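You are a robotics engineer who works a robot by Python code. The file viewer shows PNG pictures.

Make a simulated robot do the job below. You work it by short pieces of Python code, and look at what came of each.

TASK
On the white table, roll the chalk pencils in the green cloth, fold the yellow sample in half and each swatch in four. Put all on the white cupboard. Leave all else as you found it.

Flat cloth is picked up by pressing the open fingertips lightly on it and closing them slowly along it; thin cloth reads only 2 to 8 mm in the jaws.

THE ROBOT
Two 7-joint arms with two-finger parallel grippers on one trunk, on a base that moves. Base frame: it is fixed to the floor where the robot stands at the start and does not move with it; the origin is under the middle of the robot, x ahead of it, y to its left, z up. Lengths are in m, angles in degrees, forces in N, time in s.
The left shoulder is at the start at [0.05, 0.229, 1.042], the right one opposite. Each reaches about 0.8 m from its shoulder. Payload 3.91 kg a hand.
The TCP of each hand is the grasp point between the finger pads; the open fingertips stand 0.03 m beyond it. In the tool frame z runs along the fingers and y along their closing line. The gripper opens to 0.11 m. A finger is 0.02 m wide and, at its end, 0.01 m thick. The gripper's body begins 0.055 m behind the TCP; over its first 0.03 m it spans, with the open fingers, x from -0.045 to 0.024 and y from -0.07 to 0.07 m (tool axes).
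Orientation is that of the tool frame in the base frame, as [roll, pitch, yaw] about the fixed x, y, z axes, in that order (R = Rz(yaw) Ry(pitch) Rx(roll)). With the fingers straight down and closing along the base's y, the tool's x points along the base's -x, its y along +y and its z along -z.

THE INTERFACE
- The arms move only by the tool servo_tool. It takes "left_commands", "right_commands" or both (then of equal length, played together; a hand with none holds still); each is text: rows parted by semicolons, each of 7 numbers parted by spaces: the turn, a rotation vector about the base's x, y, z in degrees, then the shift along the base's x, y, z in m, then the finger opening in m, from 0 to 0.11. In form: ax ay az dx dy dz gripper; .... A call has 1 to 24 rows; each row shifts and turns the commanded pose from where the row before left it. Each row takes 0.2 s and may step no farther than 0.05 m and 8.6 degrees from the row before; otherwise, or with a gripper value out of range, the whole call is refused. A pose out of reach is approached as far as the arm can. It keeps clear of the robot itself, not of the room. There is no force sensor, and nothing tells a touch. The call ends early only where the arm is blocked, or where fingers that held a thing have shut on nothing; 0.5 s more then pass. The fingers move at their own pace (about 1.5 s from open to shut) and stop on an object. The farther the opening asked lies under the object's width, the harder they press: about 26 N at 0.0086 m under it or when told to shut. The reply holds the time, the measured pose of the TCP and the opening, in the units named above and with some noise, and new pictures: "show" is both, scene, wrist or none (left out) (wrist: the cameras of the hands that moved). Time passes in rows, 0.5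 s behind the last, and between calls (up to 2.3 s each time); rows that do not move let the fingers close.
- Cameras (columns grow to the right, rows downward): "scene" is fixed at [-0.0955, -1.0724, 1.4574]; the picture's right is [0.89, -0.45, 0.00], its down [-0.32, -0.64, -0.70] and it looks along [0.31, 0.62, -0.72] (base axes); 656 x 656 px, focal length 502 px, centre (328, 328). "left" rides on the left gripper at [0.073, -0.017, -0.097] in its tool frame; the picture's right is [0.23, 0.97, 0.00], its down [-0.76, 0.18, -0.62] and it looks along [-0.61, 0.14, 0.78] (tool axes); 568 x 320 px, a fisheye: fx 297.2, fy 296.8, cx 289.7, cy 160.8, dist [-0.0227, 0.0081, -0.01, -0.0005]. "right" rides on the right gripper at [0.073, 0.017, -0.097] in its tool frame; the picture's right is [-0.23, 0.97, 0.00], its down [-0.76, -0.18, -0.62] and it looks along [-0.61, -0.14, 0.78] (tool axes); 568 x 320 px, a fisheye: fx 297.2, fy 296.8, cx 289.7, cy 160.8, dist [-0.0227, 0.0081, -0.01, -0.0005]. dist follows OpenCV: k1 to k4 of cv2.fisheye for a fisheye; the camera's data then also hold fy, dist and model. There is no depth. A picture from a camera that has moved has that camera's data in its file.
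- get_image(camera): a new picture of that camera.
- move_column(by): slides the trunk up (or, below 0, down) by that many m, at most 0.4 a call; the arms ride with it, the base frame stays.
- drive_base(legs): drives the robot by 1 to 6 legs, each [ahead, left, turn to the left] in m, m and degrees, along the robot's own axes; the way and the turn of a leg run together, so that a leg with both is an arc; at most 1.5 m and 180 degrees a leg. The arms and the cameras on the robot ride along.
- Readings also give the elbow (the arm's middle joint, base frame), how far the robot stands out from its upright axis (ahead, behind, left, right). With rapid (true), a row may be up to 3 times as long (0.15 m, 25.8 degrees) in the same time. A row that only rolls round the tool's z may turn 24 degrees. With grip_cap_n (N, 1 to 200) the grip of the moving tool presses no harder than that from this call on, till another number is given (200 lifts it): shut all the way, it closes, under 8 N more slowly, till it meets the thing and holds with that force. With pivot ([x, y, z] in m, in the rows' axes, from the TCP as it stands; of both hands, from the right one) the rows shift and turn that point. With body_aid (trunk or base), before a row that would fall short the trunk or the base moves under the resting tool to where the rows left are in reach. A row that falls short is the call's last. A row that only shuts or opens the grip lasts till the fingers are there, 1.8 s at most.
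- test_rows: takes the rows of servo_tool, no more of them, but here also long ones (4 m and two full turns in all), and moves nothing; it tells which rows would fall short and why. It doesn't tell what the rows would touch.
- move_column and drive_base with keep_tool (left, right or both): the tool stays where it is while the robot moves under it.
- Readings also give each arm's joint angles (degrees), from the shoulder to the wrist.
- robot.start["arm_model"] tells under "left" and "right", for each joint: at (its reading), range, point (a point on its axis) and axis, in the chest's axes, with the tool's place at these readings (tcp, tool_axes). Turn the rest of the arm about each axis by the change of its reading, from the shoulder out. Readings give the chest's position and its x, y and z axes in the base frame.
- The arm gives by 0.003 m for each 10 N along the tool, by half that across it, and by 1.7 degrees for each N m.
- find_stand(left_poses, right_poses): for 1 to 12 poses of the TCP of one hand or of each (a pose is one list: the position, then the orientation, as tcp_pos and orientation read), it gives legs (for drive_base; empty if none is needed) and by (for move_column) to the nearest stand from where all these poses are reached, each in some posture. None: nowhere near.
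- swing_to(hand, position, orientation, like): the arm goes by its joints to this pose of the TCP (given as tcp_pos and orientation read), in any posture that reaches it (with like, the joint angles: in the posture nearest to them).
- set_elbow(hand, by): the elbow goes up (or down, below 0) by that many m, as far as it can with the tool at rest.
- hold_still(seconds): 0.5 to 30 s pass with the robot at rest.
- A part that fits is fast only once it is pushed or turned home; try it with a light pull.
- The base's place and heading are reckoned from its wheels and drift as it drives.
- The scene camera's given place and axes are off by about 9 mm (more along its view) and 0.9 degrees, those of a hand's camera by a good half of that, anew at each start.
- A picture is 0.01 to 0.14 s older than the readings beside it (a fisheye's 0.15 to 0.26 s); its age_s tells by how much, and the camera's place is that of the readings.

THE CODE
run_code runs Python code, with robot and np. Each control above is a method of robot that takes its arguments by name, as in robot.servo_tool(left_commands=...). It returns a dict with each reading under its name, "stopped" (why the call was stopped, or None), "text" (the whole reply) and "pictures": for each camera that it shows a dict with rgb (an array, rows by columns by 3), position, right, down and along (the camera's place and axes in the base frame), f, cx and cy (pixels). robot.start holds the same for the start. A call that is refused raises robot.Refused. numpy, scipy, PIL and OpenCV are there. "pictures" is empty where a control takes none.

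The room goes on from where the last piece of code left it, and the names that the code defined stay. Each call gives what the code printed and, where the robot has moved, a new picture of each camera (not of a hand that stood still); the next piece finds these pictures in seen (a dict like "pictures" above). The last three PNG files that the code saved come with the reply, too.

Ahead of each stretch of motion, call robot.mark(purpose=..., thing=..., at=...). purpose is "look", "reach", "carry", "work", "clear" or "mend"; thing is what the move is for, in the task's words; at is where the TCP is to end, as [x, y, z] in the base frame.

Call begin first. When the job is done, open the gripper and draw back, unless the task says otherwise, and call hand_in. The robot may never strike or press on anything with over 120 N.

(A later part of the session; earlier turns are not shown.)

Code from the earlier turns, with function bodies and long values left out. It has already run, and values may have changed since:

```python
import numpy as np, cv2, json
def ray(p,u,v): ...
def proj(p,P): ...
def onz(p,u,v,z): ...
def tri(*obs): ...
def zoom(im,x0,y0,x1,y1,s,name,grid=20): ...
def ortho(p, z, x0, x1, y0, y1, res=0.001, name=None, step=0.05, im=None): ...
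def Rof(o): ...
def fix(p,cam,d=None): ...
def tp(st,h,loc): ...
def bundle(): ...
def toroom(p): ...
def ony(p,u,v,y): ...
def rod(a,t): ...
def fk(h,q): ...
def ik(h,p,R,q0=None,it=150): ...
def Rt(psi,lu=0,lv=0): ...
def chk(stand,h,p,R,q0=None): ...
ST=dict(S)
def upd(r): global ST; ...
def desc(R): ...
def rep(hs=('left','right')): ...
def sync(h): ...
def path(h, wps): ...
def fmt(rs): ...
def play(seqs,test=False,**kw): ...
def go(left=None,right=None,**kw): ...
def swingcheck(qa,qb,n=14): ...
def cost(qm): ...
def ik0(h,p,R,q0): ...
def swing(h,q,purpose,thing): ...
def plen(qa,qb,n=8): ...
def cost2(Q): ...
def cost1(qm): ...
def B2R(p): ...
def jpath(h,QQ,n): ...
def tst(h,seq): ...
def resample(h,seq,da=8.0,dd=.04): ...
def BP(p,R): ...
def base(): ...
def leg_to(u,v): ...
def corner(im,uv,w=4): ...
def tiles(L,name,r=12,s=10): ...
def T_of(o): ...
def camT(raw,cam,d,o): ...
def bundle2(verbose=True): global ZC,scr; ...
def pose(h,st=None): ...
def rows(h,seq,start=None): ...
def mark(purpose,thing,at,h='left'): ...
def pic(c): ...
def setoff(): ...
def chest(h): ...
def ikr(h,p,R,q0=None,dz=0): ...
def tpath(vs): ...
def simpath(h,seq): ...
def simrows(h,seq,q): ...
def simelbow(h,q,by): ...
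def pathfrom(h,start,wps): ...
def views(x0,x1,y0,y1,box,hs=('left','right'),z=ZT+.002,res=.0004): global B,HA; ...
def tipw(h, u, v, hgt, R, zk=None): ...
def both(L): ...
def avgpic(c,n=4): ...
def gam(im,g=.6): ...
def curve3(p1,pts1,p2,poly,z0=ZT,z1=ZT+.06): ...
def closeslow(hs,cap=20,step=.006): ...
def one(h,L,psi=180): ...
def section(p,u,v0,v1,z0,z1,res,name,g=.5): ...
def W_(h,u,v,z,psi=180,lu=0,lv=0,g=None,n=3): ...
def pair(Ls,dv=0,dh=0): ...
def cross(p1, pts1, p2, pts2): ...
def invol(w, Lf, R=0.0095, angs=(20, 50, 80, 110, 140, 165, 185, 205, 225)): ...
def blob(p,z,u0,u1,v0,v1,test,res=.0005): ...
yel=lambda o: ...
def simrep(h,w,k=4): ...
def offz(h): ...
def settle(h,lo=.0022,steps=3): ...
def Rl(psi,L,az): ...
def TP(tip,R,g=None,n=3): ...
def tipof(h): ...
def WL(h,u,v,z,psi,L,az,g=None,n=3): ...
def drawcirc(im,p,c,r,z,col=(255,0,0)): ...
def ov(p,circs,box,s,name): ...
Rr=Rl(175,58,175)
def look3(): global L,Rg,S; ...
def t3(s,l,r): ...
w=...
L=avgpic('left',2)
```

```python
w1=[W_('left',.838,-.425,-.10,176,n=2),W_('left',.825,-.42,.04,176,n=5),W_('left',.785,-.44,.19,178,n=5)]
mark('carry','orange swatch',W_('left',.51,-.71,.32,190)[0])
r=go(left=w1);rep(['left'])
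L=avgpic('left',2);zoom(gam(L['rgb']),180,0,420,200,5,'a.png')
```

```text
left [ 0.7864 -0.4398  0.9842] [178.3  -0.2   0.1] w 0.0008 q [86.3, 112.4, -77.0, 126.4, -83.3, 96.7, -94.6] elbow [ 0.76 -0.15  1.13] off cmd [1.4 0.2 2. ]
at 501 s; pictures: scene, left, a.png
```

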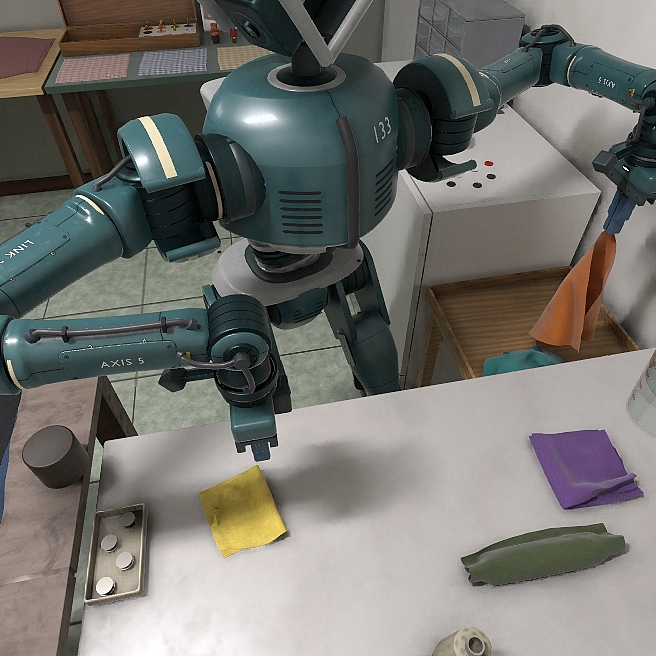

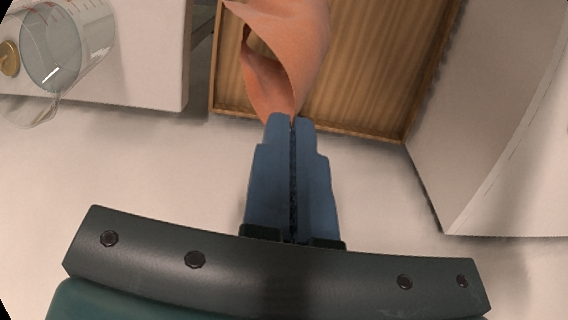

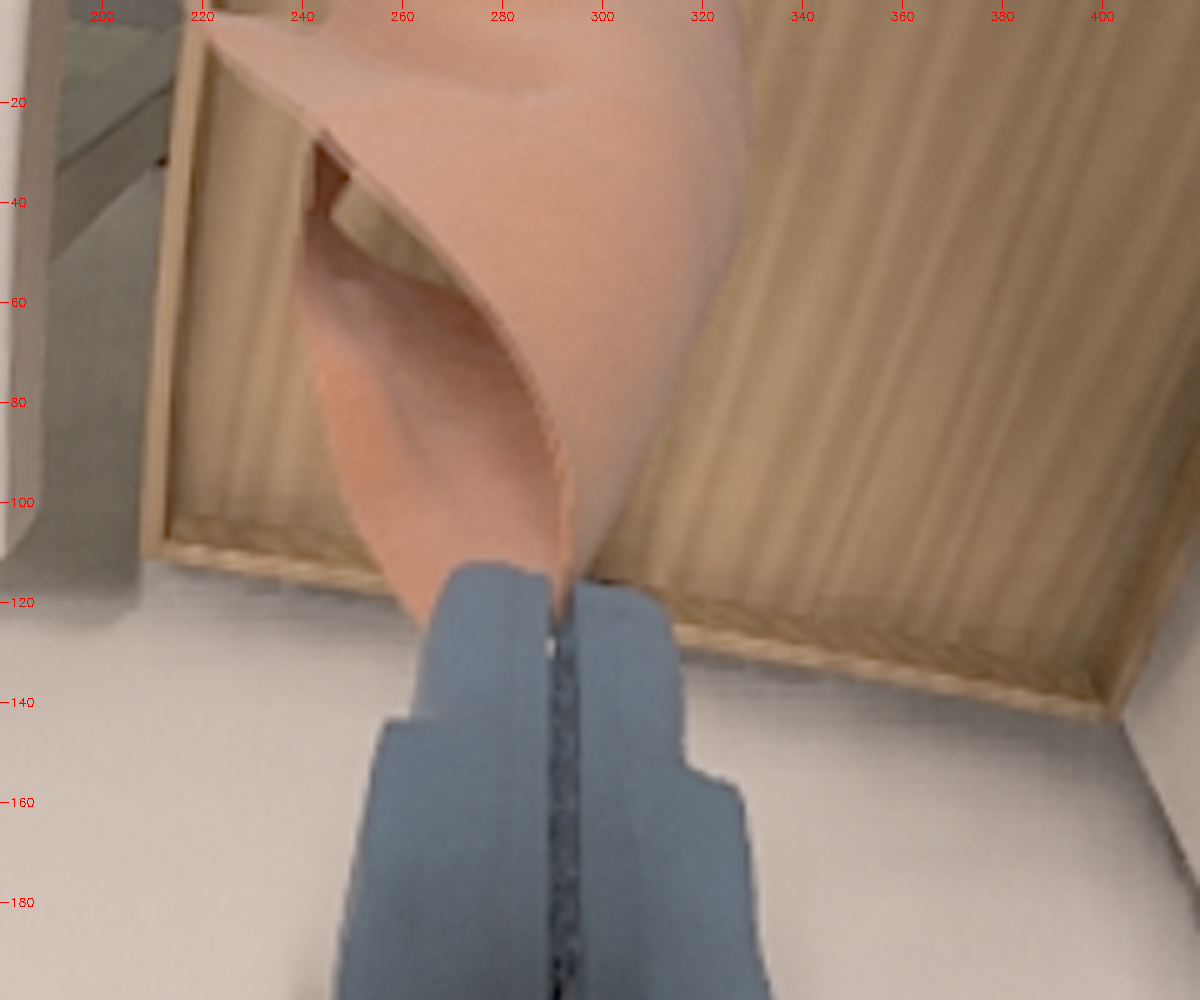

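```python
S=avgpic('scene',2);L=avgpic('left',2)
zoom(gam(S['rgb']),510,210,650,370,7,'a.png',10)
t=tipof('left');print(t)
for s in [(578,352),(530,334),(590,340)]:
    print(s,tri((S,*s),(L,217,3)))
```

```text
[ 0.7865 -0.4399  0.9542]
(578, 352) (array([ 0.765 , -0.5292,  0.7332]), [0.00029160004850274803, 0.00029160004850296996])
(530, 334) (array([ 0.7211, -0.5014,  0.7621]), [0.04357380485477092, 0.04357380485477103])
(590, 340) (array([ 0.7668, -0.5274,  0.7667]), [0.00866351793223756, 0.008663517932237805])
at 502 s; pictures: a.png
```

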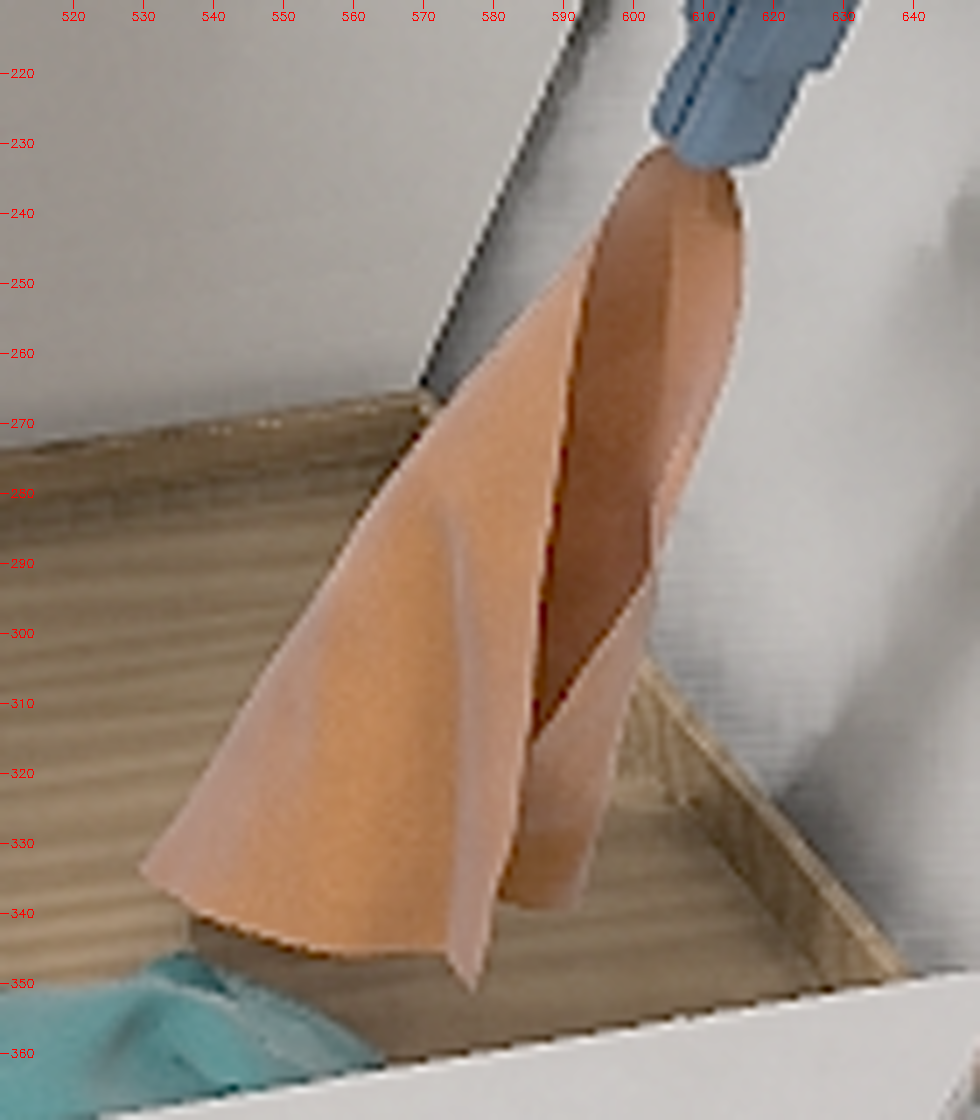

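```python
wl=[W_('left',.70,-.525,.30,160,n=5),W_('left',.57,-.625,.345,128,n=6),W_('left',.50,-.715,.34,102,n=6),W_('left',.50,-.72,.30,102,n=3)]
wr=[(None,None,None,6),TP((.22,-.715,.905),Rl(178,30,178),.024,6),TP((.325,-.722,.875),Rr,.024,8)]
simrep('left',wl,2)
go(left=wl,right=wr,test=True)
```

```text
left [ 87. 111. -76. 127. -82.  98. -96.] 0.0 [ 0.76 -0.15  1.14]
left [ 90.  99. -66. 127. -75. 109. -90.] 0.0 [ 0.79 -0.2   1.13]
left [100.  84. -67. 124. -69. 115. -82.] 0.0094 [ 0.81 -0.28  1.14]
left [111.  73. -75. 122. -65. 115. -82.] 0.0004 [ 0.81 -0.34  1.17]
left [111.  61. -75. 118. -63. 114. -84.] 0.0 [ 0.8  -0.4   1.19]
left [111.  51. -75. 114. -64. 112. -89.] 0.0 [ 0.78 -0.44  1.21]
left [110.  42. -75. 108. -66. 111. -96.] 0.0 [ 0.75 -0.49  1.21]
left [ 108.   34.  -76.  101.  -69.  110. -105.] 0.0 [ 0.73 -0.52  1.21]
left [ 107.   31.  -76.   97.  -71.  110. -114.] 0.0 [ 0.71 -0.53  1.21]
left [ 104.   32.  -78.   99.  -74.  107. -114.] 0.0 [ 0.72 -0.54  1.2 ]
left [ 103.   32.  -78.  100.  -75.  106. -114.] 0.0 [ 0.72 -0.54  1.19]
every row is in reach
at 502 s; pictures: scene
```

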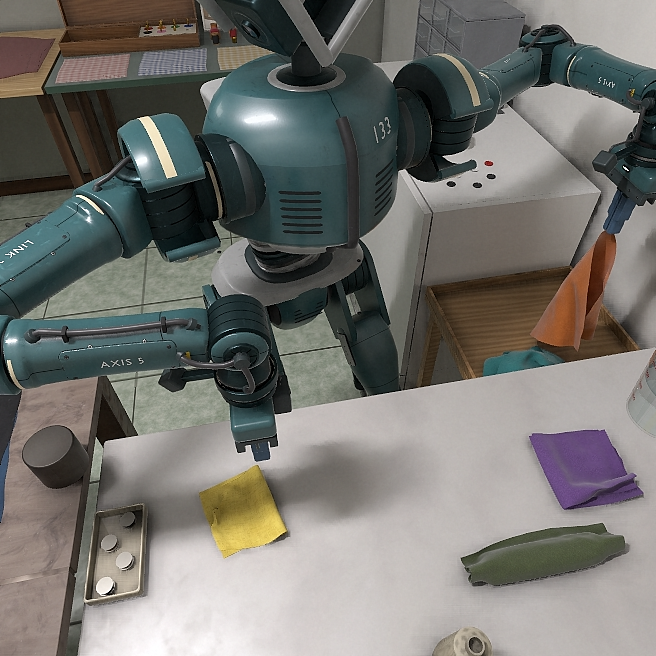

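```python
wl=[W_('left',.70,-.525,.30,160,6,7,n=5),W_('left',.57,-.625,.345,128,6,4,n=6),W_('left',.50,-.715,.34,102,n=6),W_('left',.50,-.72,.30,102,n=3)]
mark('carry','orange swatch',wl[-1][0])
r=go(left=wl,right=wr);rep()
look3()
zoom(gam(S['rgb']),380,260,620,500,5,'a.png',10)
zoom(gam(L['rgb']),130,0,470,200,3,'b.png')
zoom(gam(Rg['rgb']),200,0,470,220,4,'c.png')
```

```text
left [ 0.5016 -0.7199  1.0944] [102.4   0.3   0.2] w 0.0008 q [110.6, 32.9, -86.7, 99.5, -70.1, 100.7, -116.0] elbow [ 0.73 -0.53  1.22] off cmd [1.6 0.1 2.2]
right [ 0.2995 -0.7202  0.8922] [174.9 -57.9   8. ] w 0.0236 q [67.1, 64.7, -94.8, 131.6, 59.2, -20.0, 7.1] elbow [-0.14 -0.69  1.06] off cmd [-0.2 -0.4  1.3]
at 507 s; pictures: scene, right, left, a.png, b.png, c.png
```

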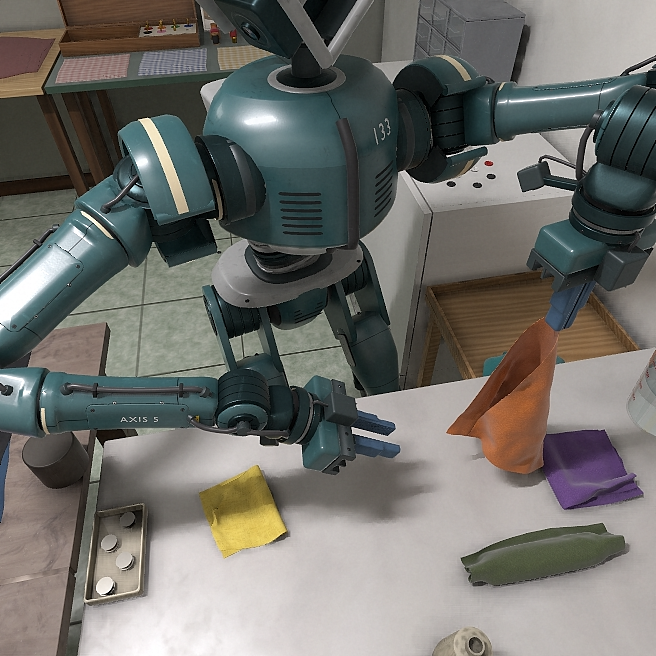

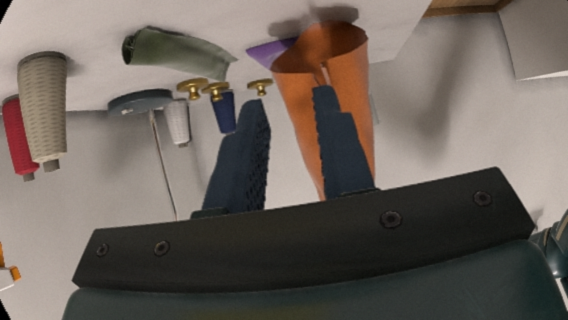

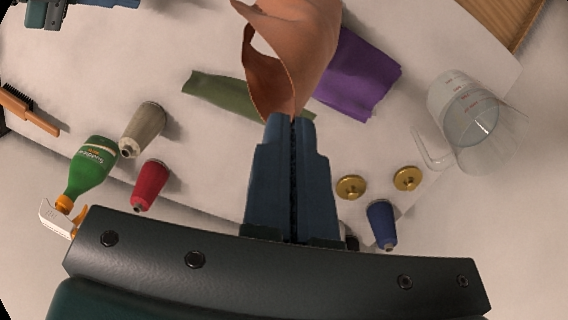

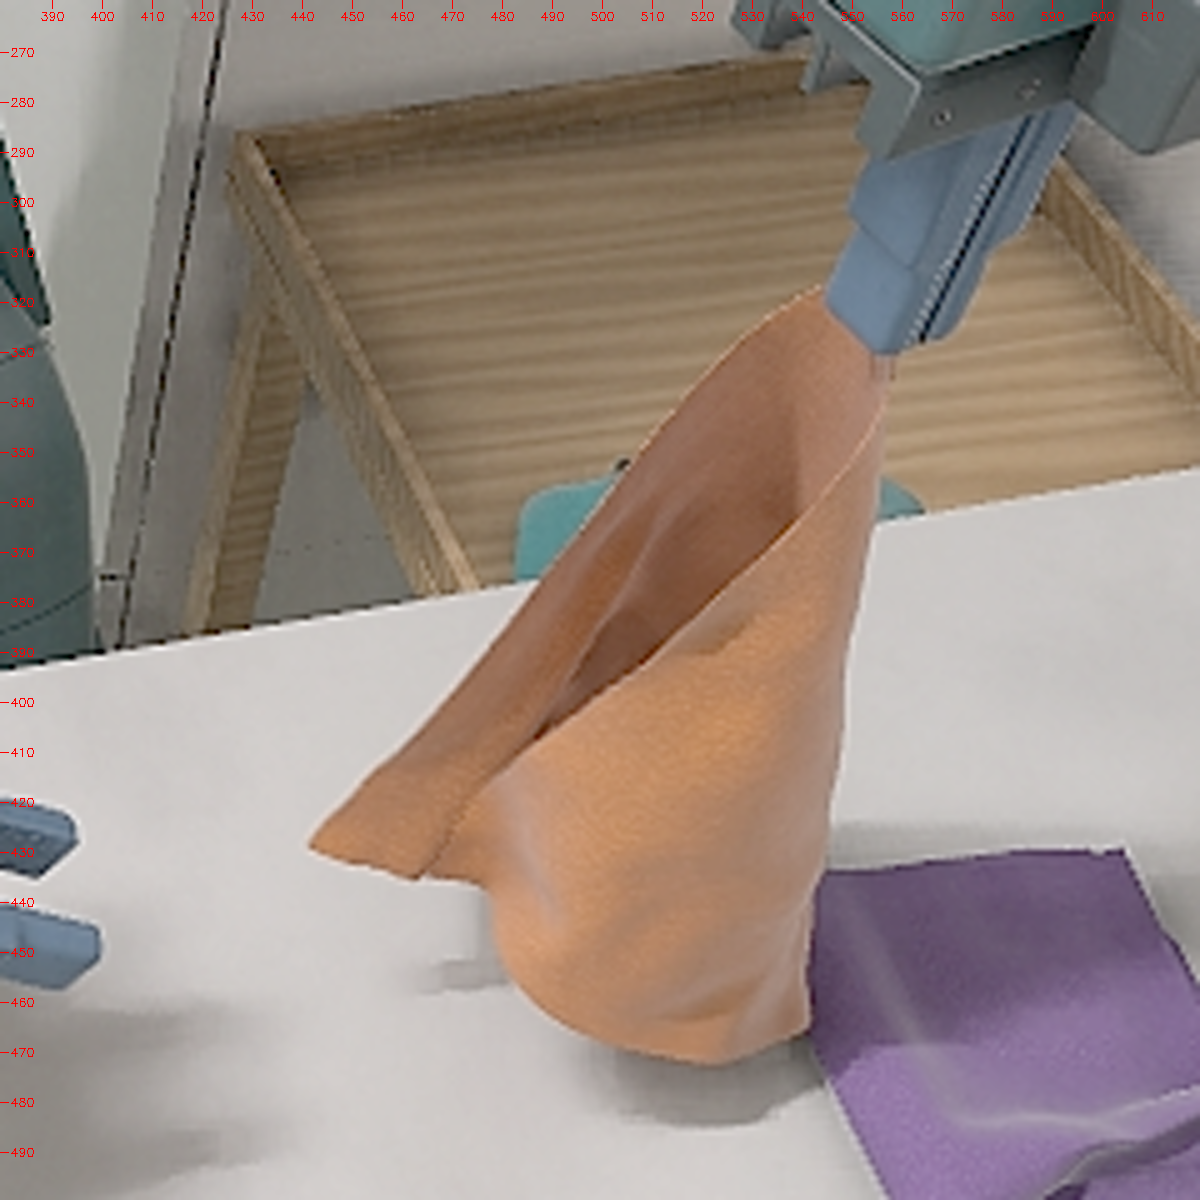

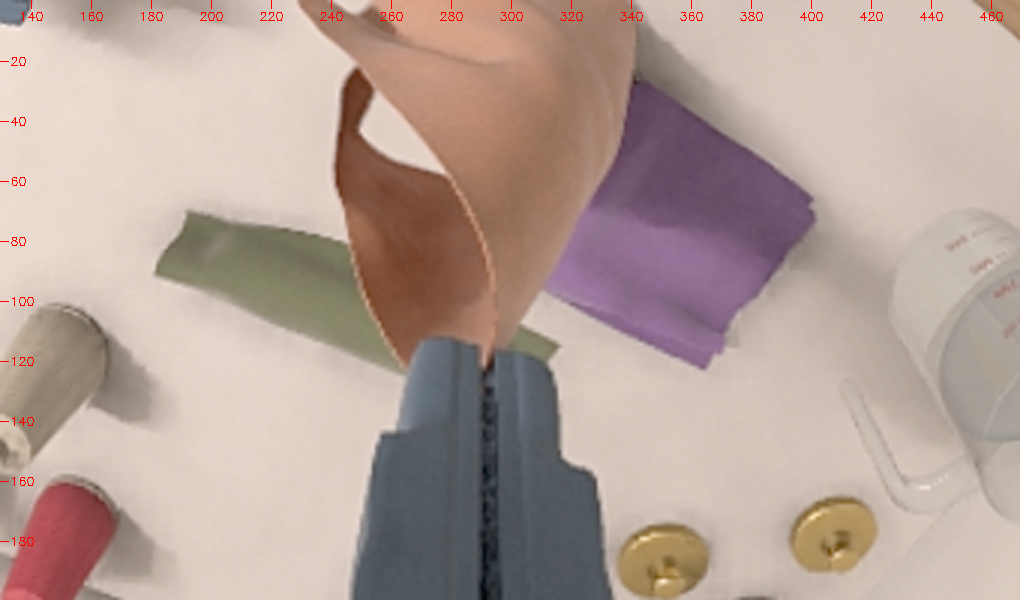

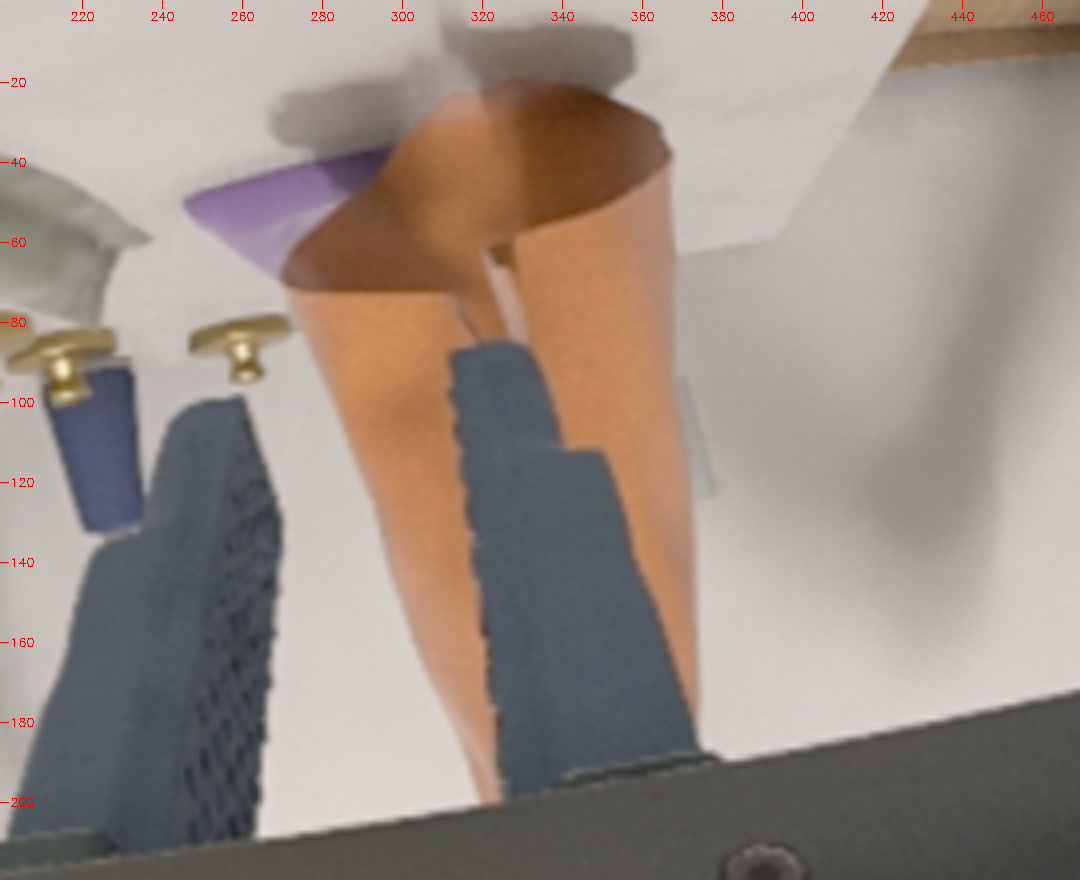

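```python
print(tri((S,441,429),(Rg,321,62)), tri((S,463,435),(Rg,328,59)),tri((S,456,414),(Rg,327,85)))
look3()
zoom(gam(S['rgb']),420,390,520,490,10,'a.png',10)
zoom(gam(Rg['rgb']),260,0,400,120,8,'c.png',10)
```

```text
(array([ 0.4085, -0.7059,  0.8406]), [0.0035248154190378814, 0.0035248154190378202]) (array([ 0.4432, -0.7073,  0.8285]), [0.003252325216635842, 0.003252325216635708]) (array([ 0.4297, -0.7025,  0.8594]), [0.008187565192507835, 0.00818756519250796])
at 508 s; pictures: a.png, c.png
```

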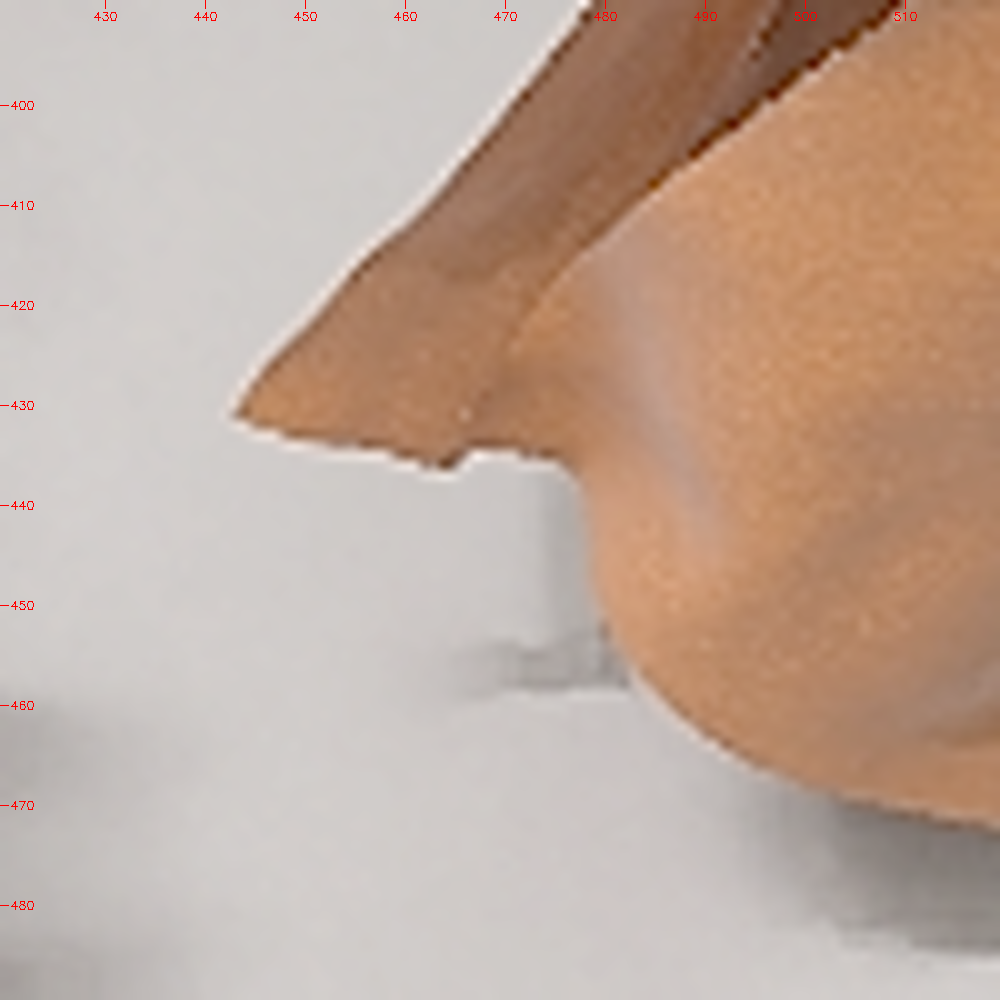

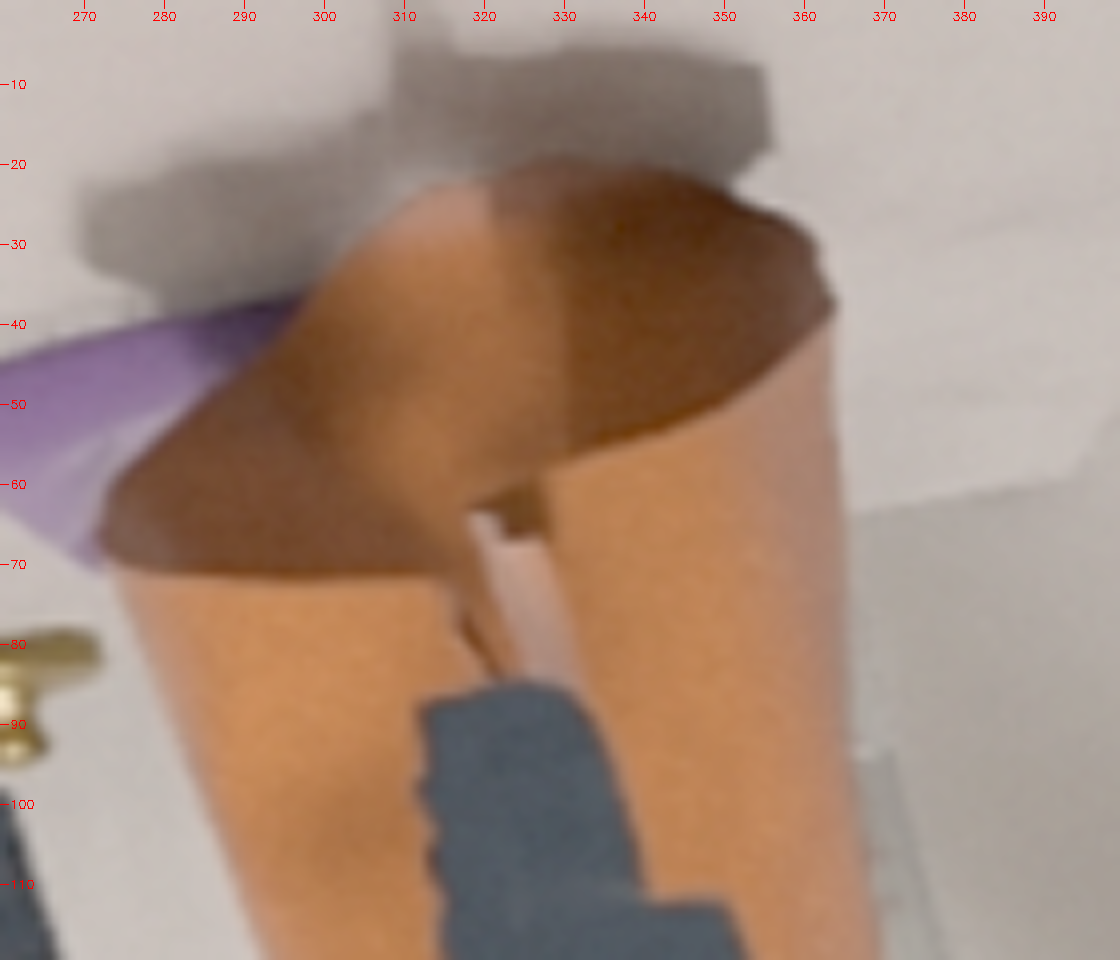

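```python
mark('reach','orange swatch',TP((.428,-.709,.842),Rr)[0],'right')
r=go(right=[TP((.388,-.707,.856),Rr,.024,5)])
look3()
p,R=pose('right');t=tipof('right');g=ST['right_gripper_width']
pts=np.array([t+R[:,1]*s*g/2+R[:,0]*x for s in(1,-1) for x in(.009,-.009)])
print(np.round(proj(S,pts),1).tolist())
zoom(gam(S['rgb']),400,390,500,490,10,'a.png',10)
zoom(gam(Rg['rgb']),230,10,390,150,7,'c.png',10)
```

```text
[[423.8, 424.9], [431.8, 418.3], [427.6, 439.2], [435.9, 432.7]]
at 509 s; pictures: scene, right, a.png, c.png
```

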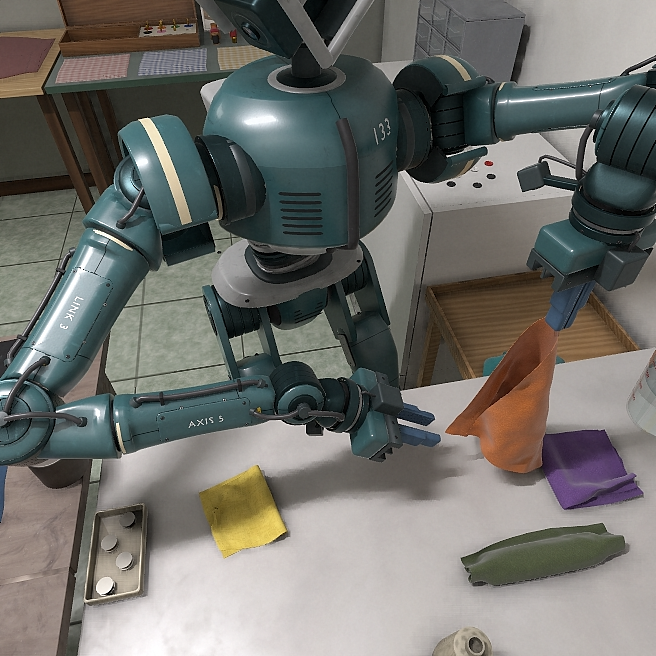

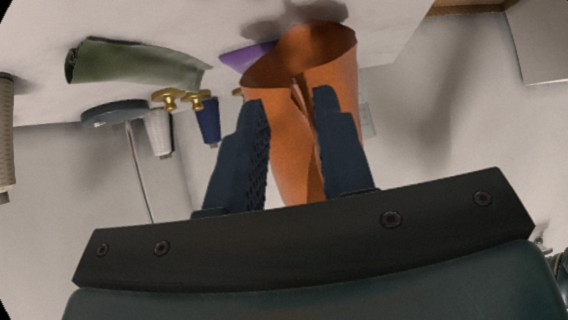

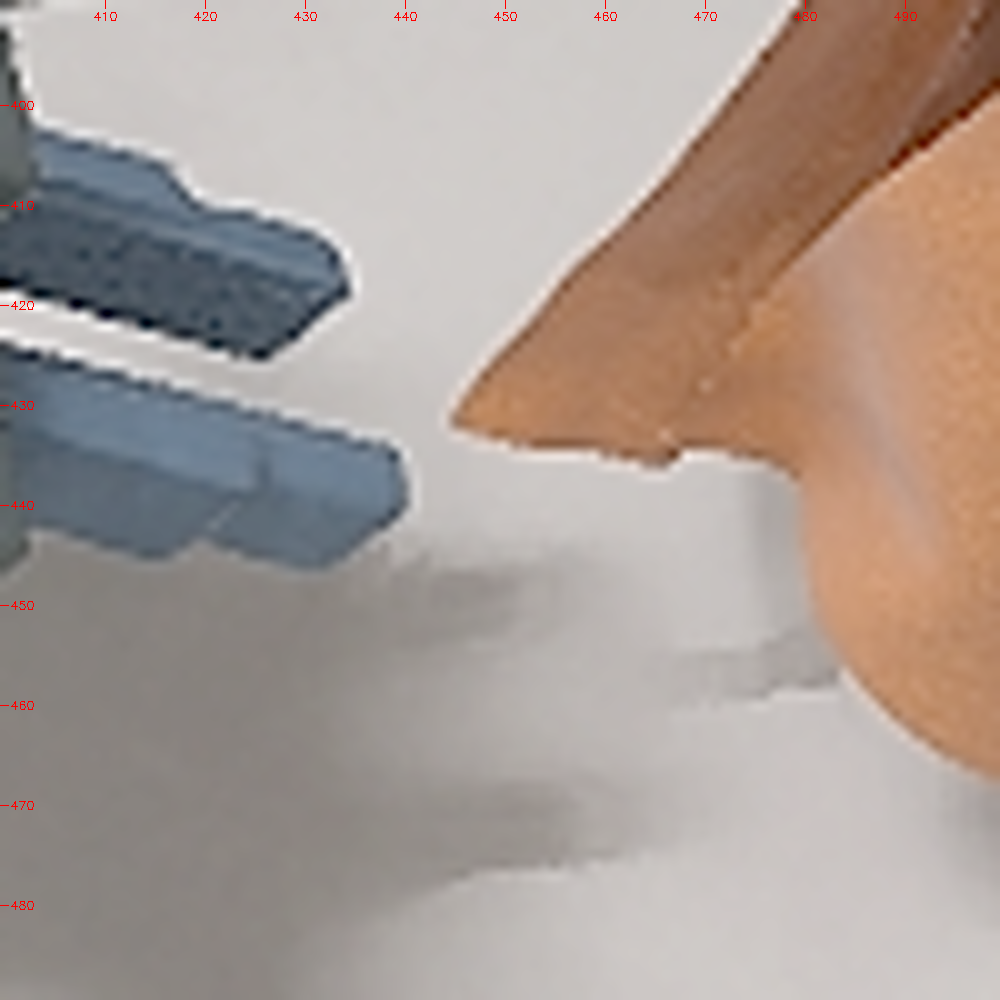

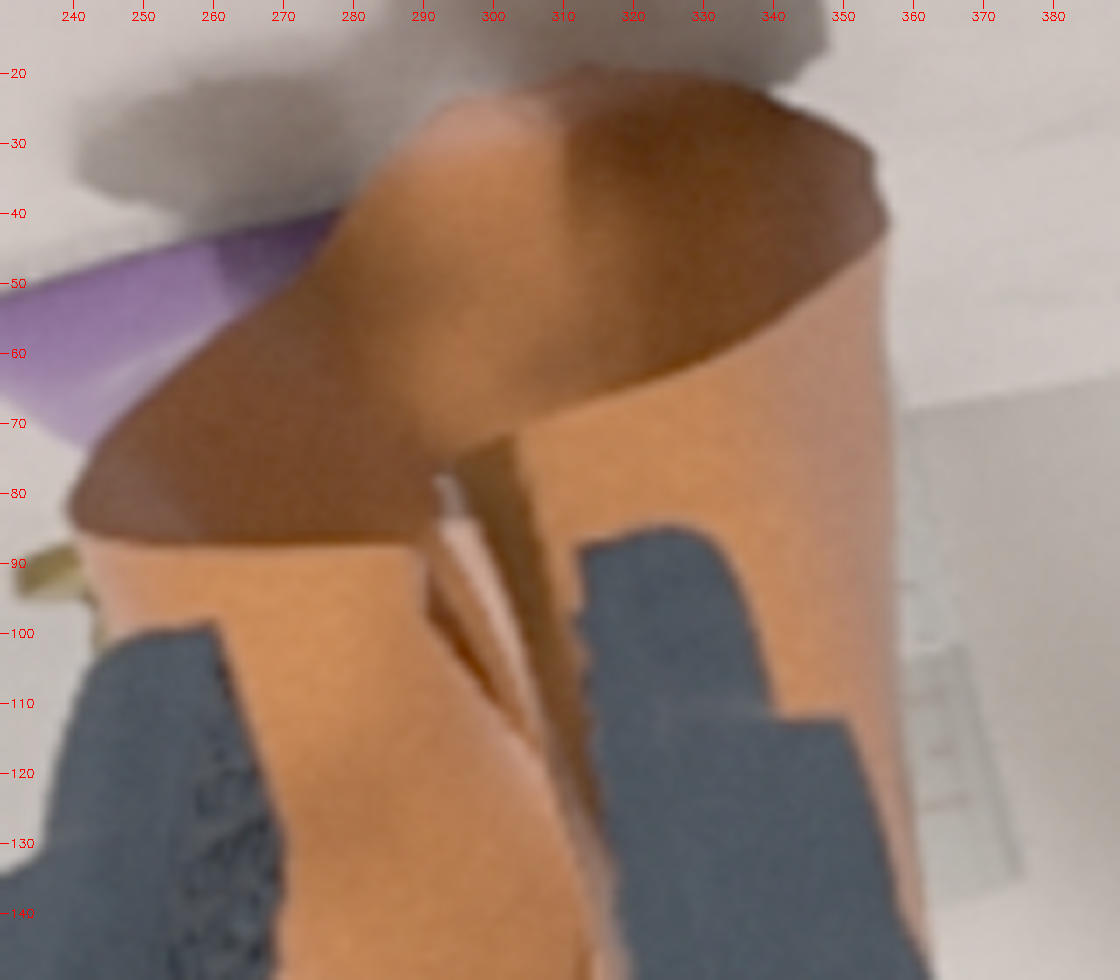

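```python
c,e=tri((S,442,432),(Rg,293,84));print(c,e)
tip=c+np.array([.019,-.001,-.002])
r=go(right=[TP(tip,Rr,.022,4)])
look3()
zoom(gam(S['rgb']),400,390,500,490,10,'a.png',10)
zoom(gam(Rg['rgb']),230,30,390,170,7,'c.png',10)
```

```text
[ 0.409  -0.7076  0.8415] [0.00017406635090948532, 0.0001740663509094253]
at 510 s; pictures: scene, right, a.png, c.png
```

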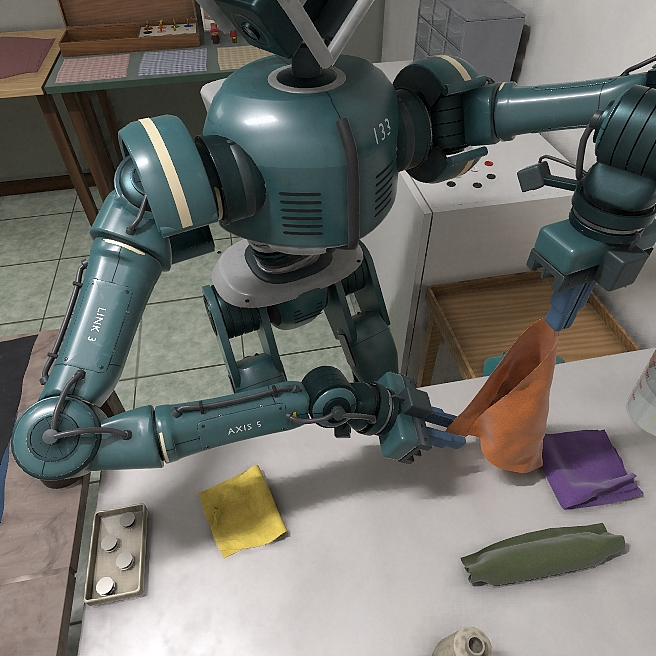

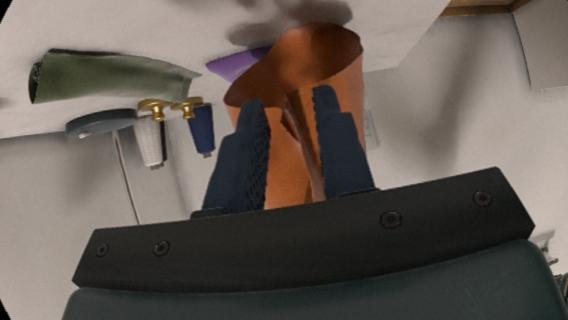

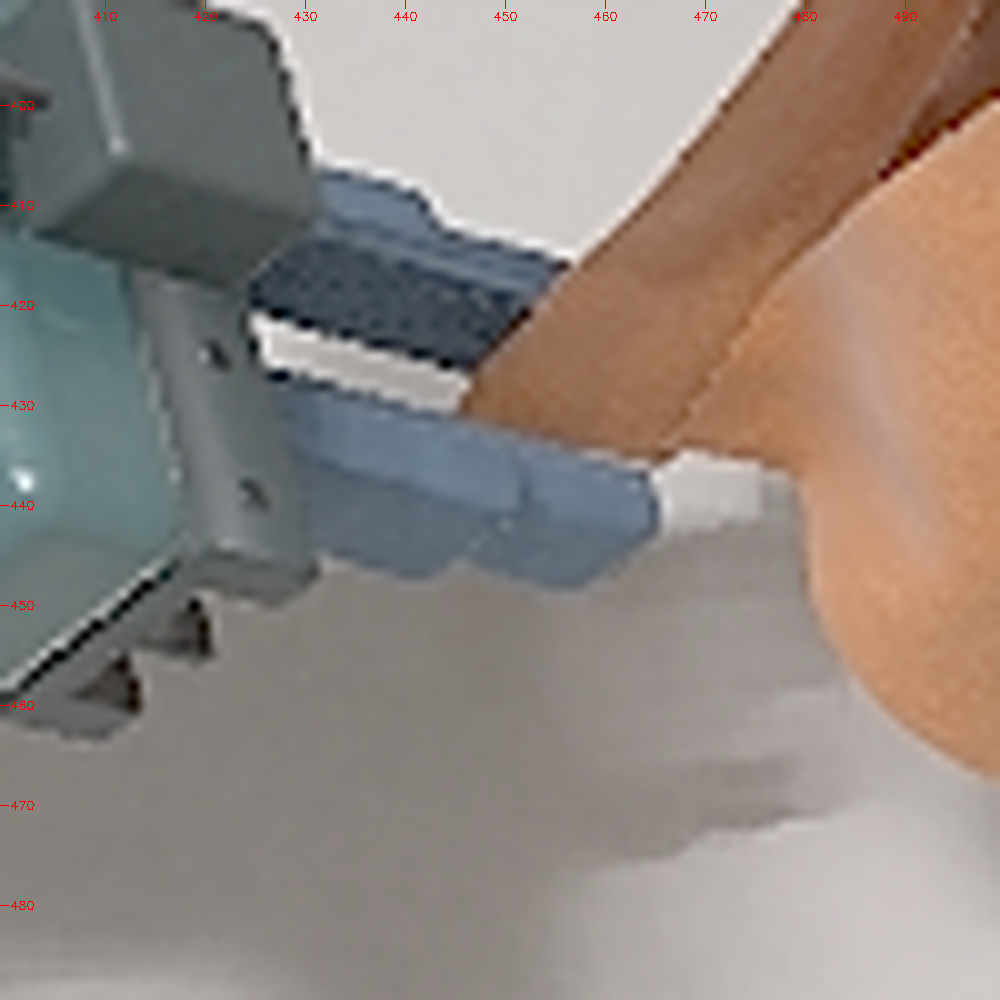

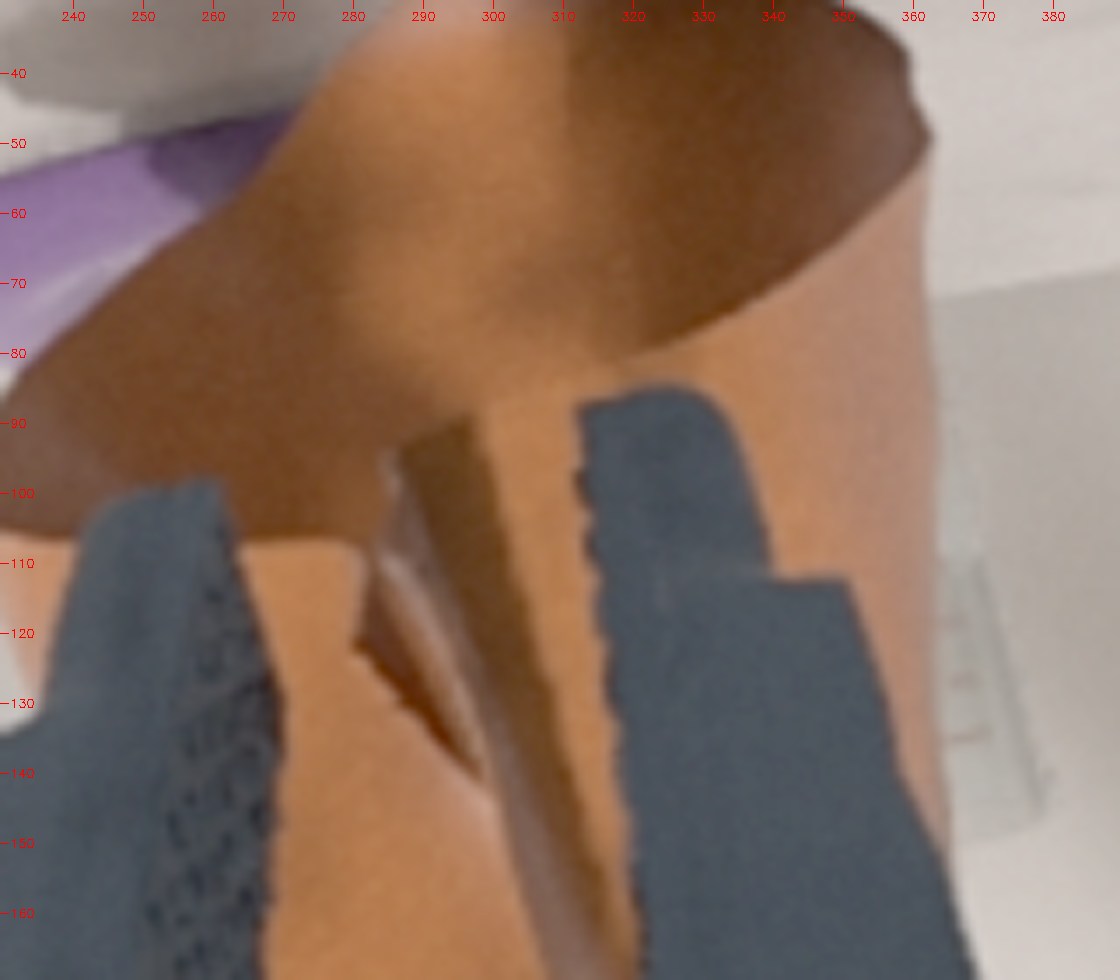

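```python
r=go(right=[TP(tip+np.array([-.002,0,.001]),Rr,.013,2)])
r=closeslow(['right'],cap=20);rep(['right'])
wr=[TP((.375,-.70,.888),Rl(177,42,177),None,4),TP((.325,-.685,.955),Rl(179,20,179),None,4),TP((.298,-.665,1.03),Rt(180),None,4)]
wl=[TP((.505,-.708,1.056),Rt(128),None,4),TP((.513,-.69,1.045),Rt(154),None,4),TP((.520,-.665,1.033),Rt(180),None,4)]
a=path('left',wl);b=path('right',wr)
print([round(float(np.linalg.norm((x[0]+x[1][:,2]*.03)-(y[0]+y[1][:,2]*.03))),3) for x,y in zip(a,b)])
if ST['right_gripper_width']>.0004:
    mark('work','orange swatch',wr[-1][0],'right')
    r=go(left=wl,right=wr);rep()
look3()
zoom(gam(S['rgb']),300,260,620,500,4,'a.png',20)
```

```text
right [ 0.4006 -0.707   0.8576] [174.9 -57.8   8.1] w 0.0015 q [56.3, 42.3, -87.3, 121.5, 37.6, -30.3, 24.6] elbow [-0.05 -0.73  0.99] off cmd [-0.  -0.6  1.2]
[0.232, 0.225, 0.218, 0.213, 0.21, 0.208, 0.208, 0.208, 0.209, 0.212, 0.218, 0.222]
left [ 0.5214 -0.6645  1.0648] [-179.9    0.1    0.1] w 0.0008 q [116.7, 43.0, -96.0, 114.6, -67.2, 93.1, -36.0] elbow [ 0.76 -0.48  1.23] off cmd [1.4 0.5 1.8]
right [ 0.2972 -0.6656  1.061 ] [180.    0.3  -0. ] w 0.0015 q [107.0, 30.0, -81.3, 121.4, 111.8, -96.8, 21.3] elbow [ 0.02 -0.77  1.21] off cmd [-0.8 -0.6  1. ]
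at 515 s; pictures: scene, right, left, a.png
```

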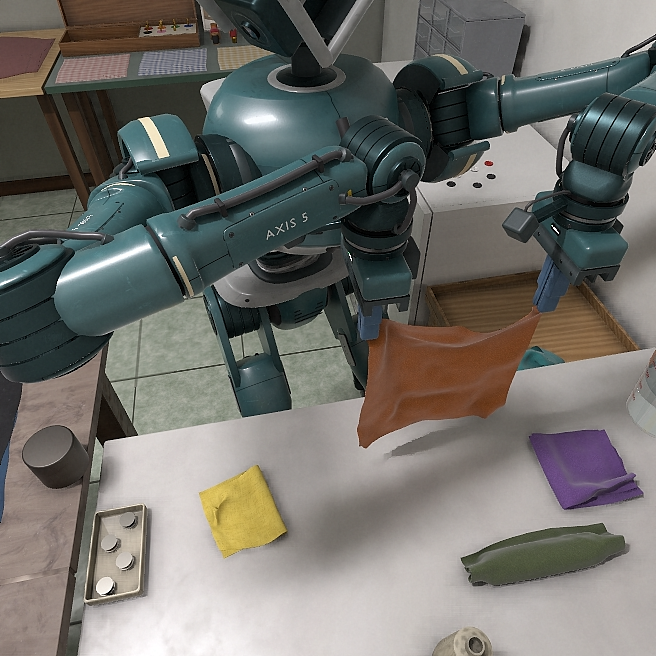

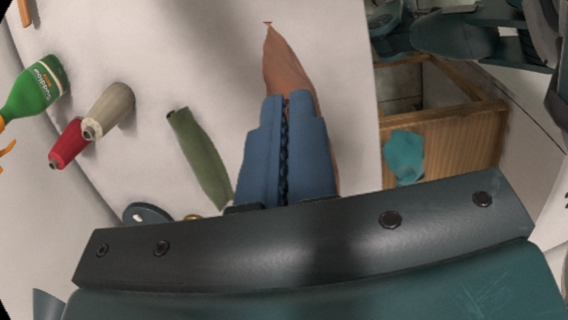

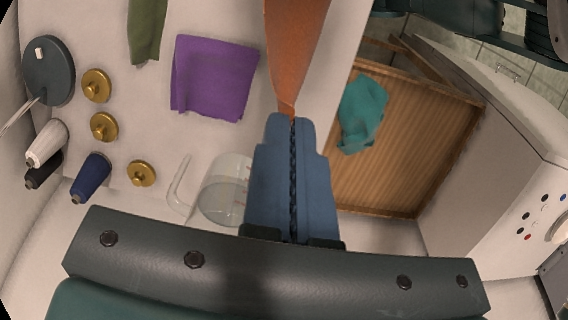

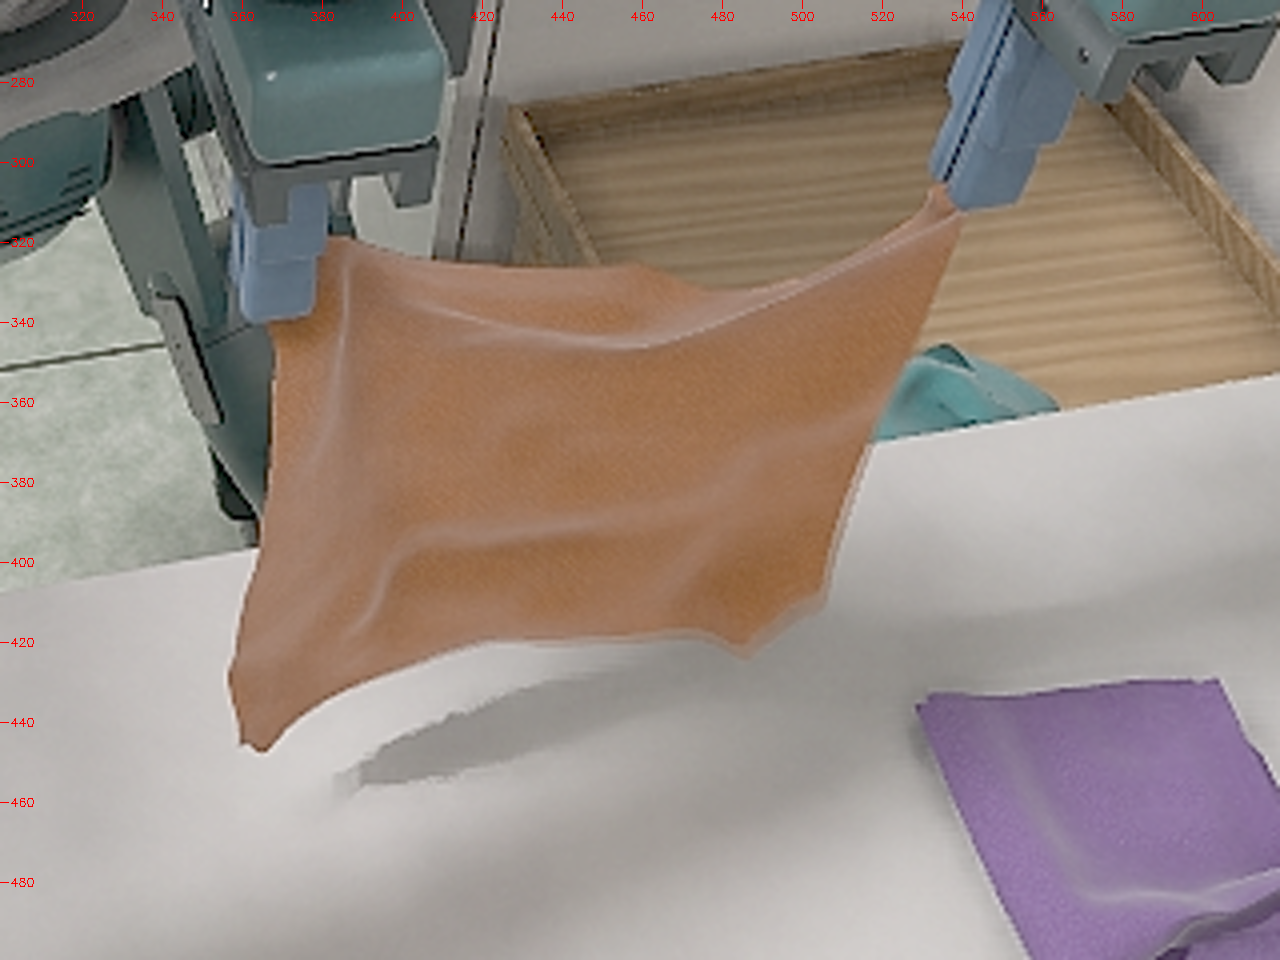

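```python
LAY=[(-.572,.262,-10,4,185),(-.556,.205,-12,3,190),(-.62,.135,-14,4,195),(-.72,.085,-15,5,200),(-.795,.062,-15,4,200)]
wl=[W_('left',.526,v,z,ps,0,lv,None,n) for v,z,lv,n,ps in LAY]
wr=[W_('right',.298,v,z+.003,180,0,lv,None,n) for v,z,lv,n,ps in LAY]
go(left=wl,right=wr,test=True)
mark('work','orange swatch',wl[-1][0])
r=go(left=wl,right=wr);rep()
views(0.2,0.65,-0.88,-0.52,(300,340,580,580),res=.0005)
```

```text
every row is in reach
left [ 0.5274 -0.8029  0.8548] [-159.9   -0.2  -14.9] w 0.0008 q [91.0, 16.5, -109.2, 66.1, -73.7, 86.2, -40.4] elbow [ 0.67 -0.61  1.12] off cmd [ 1.4 -0.1  1.6]
right [ 0.2976 -0.8032  0.8531] [-180.     0.1  -15. ] w 0.0015 q [83.9, 30.5, -97.2, 89.2, 99.5, -83.4, -15.3] elbow [ 0.02 -0.78  1.09] off cmd [-0.4 -0.4  0.6]
at 521 s; pictures: scene, right, left, a.png, b.png, c.png
```

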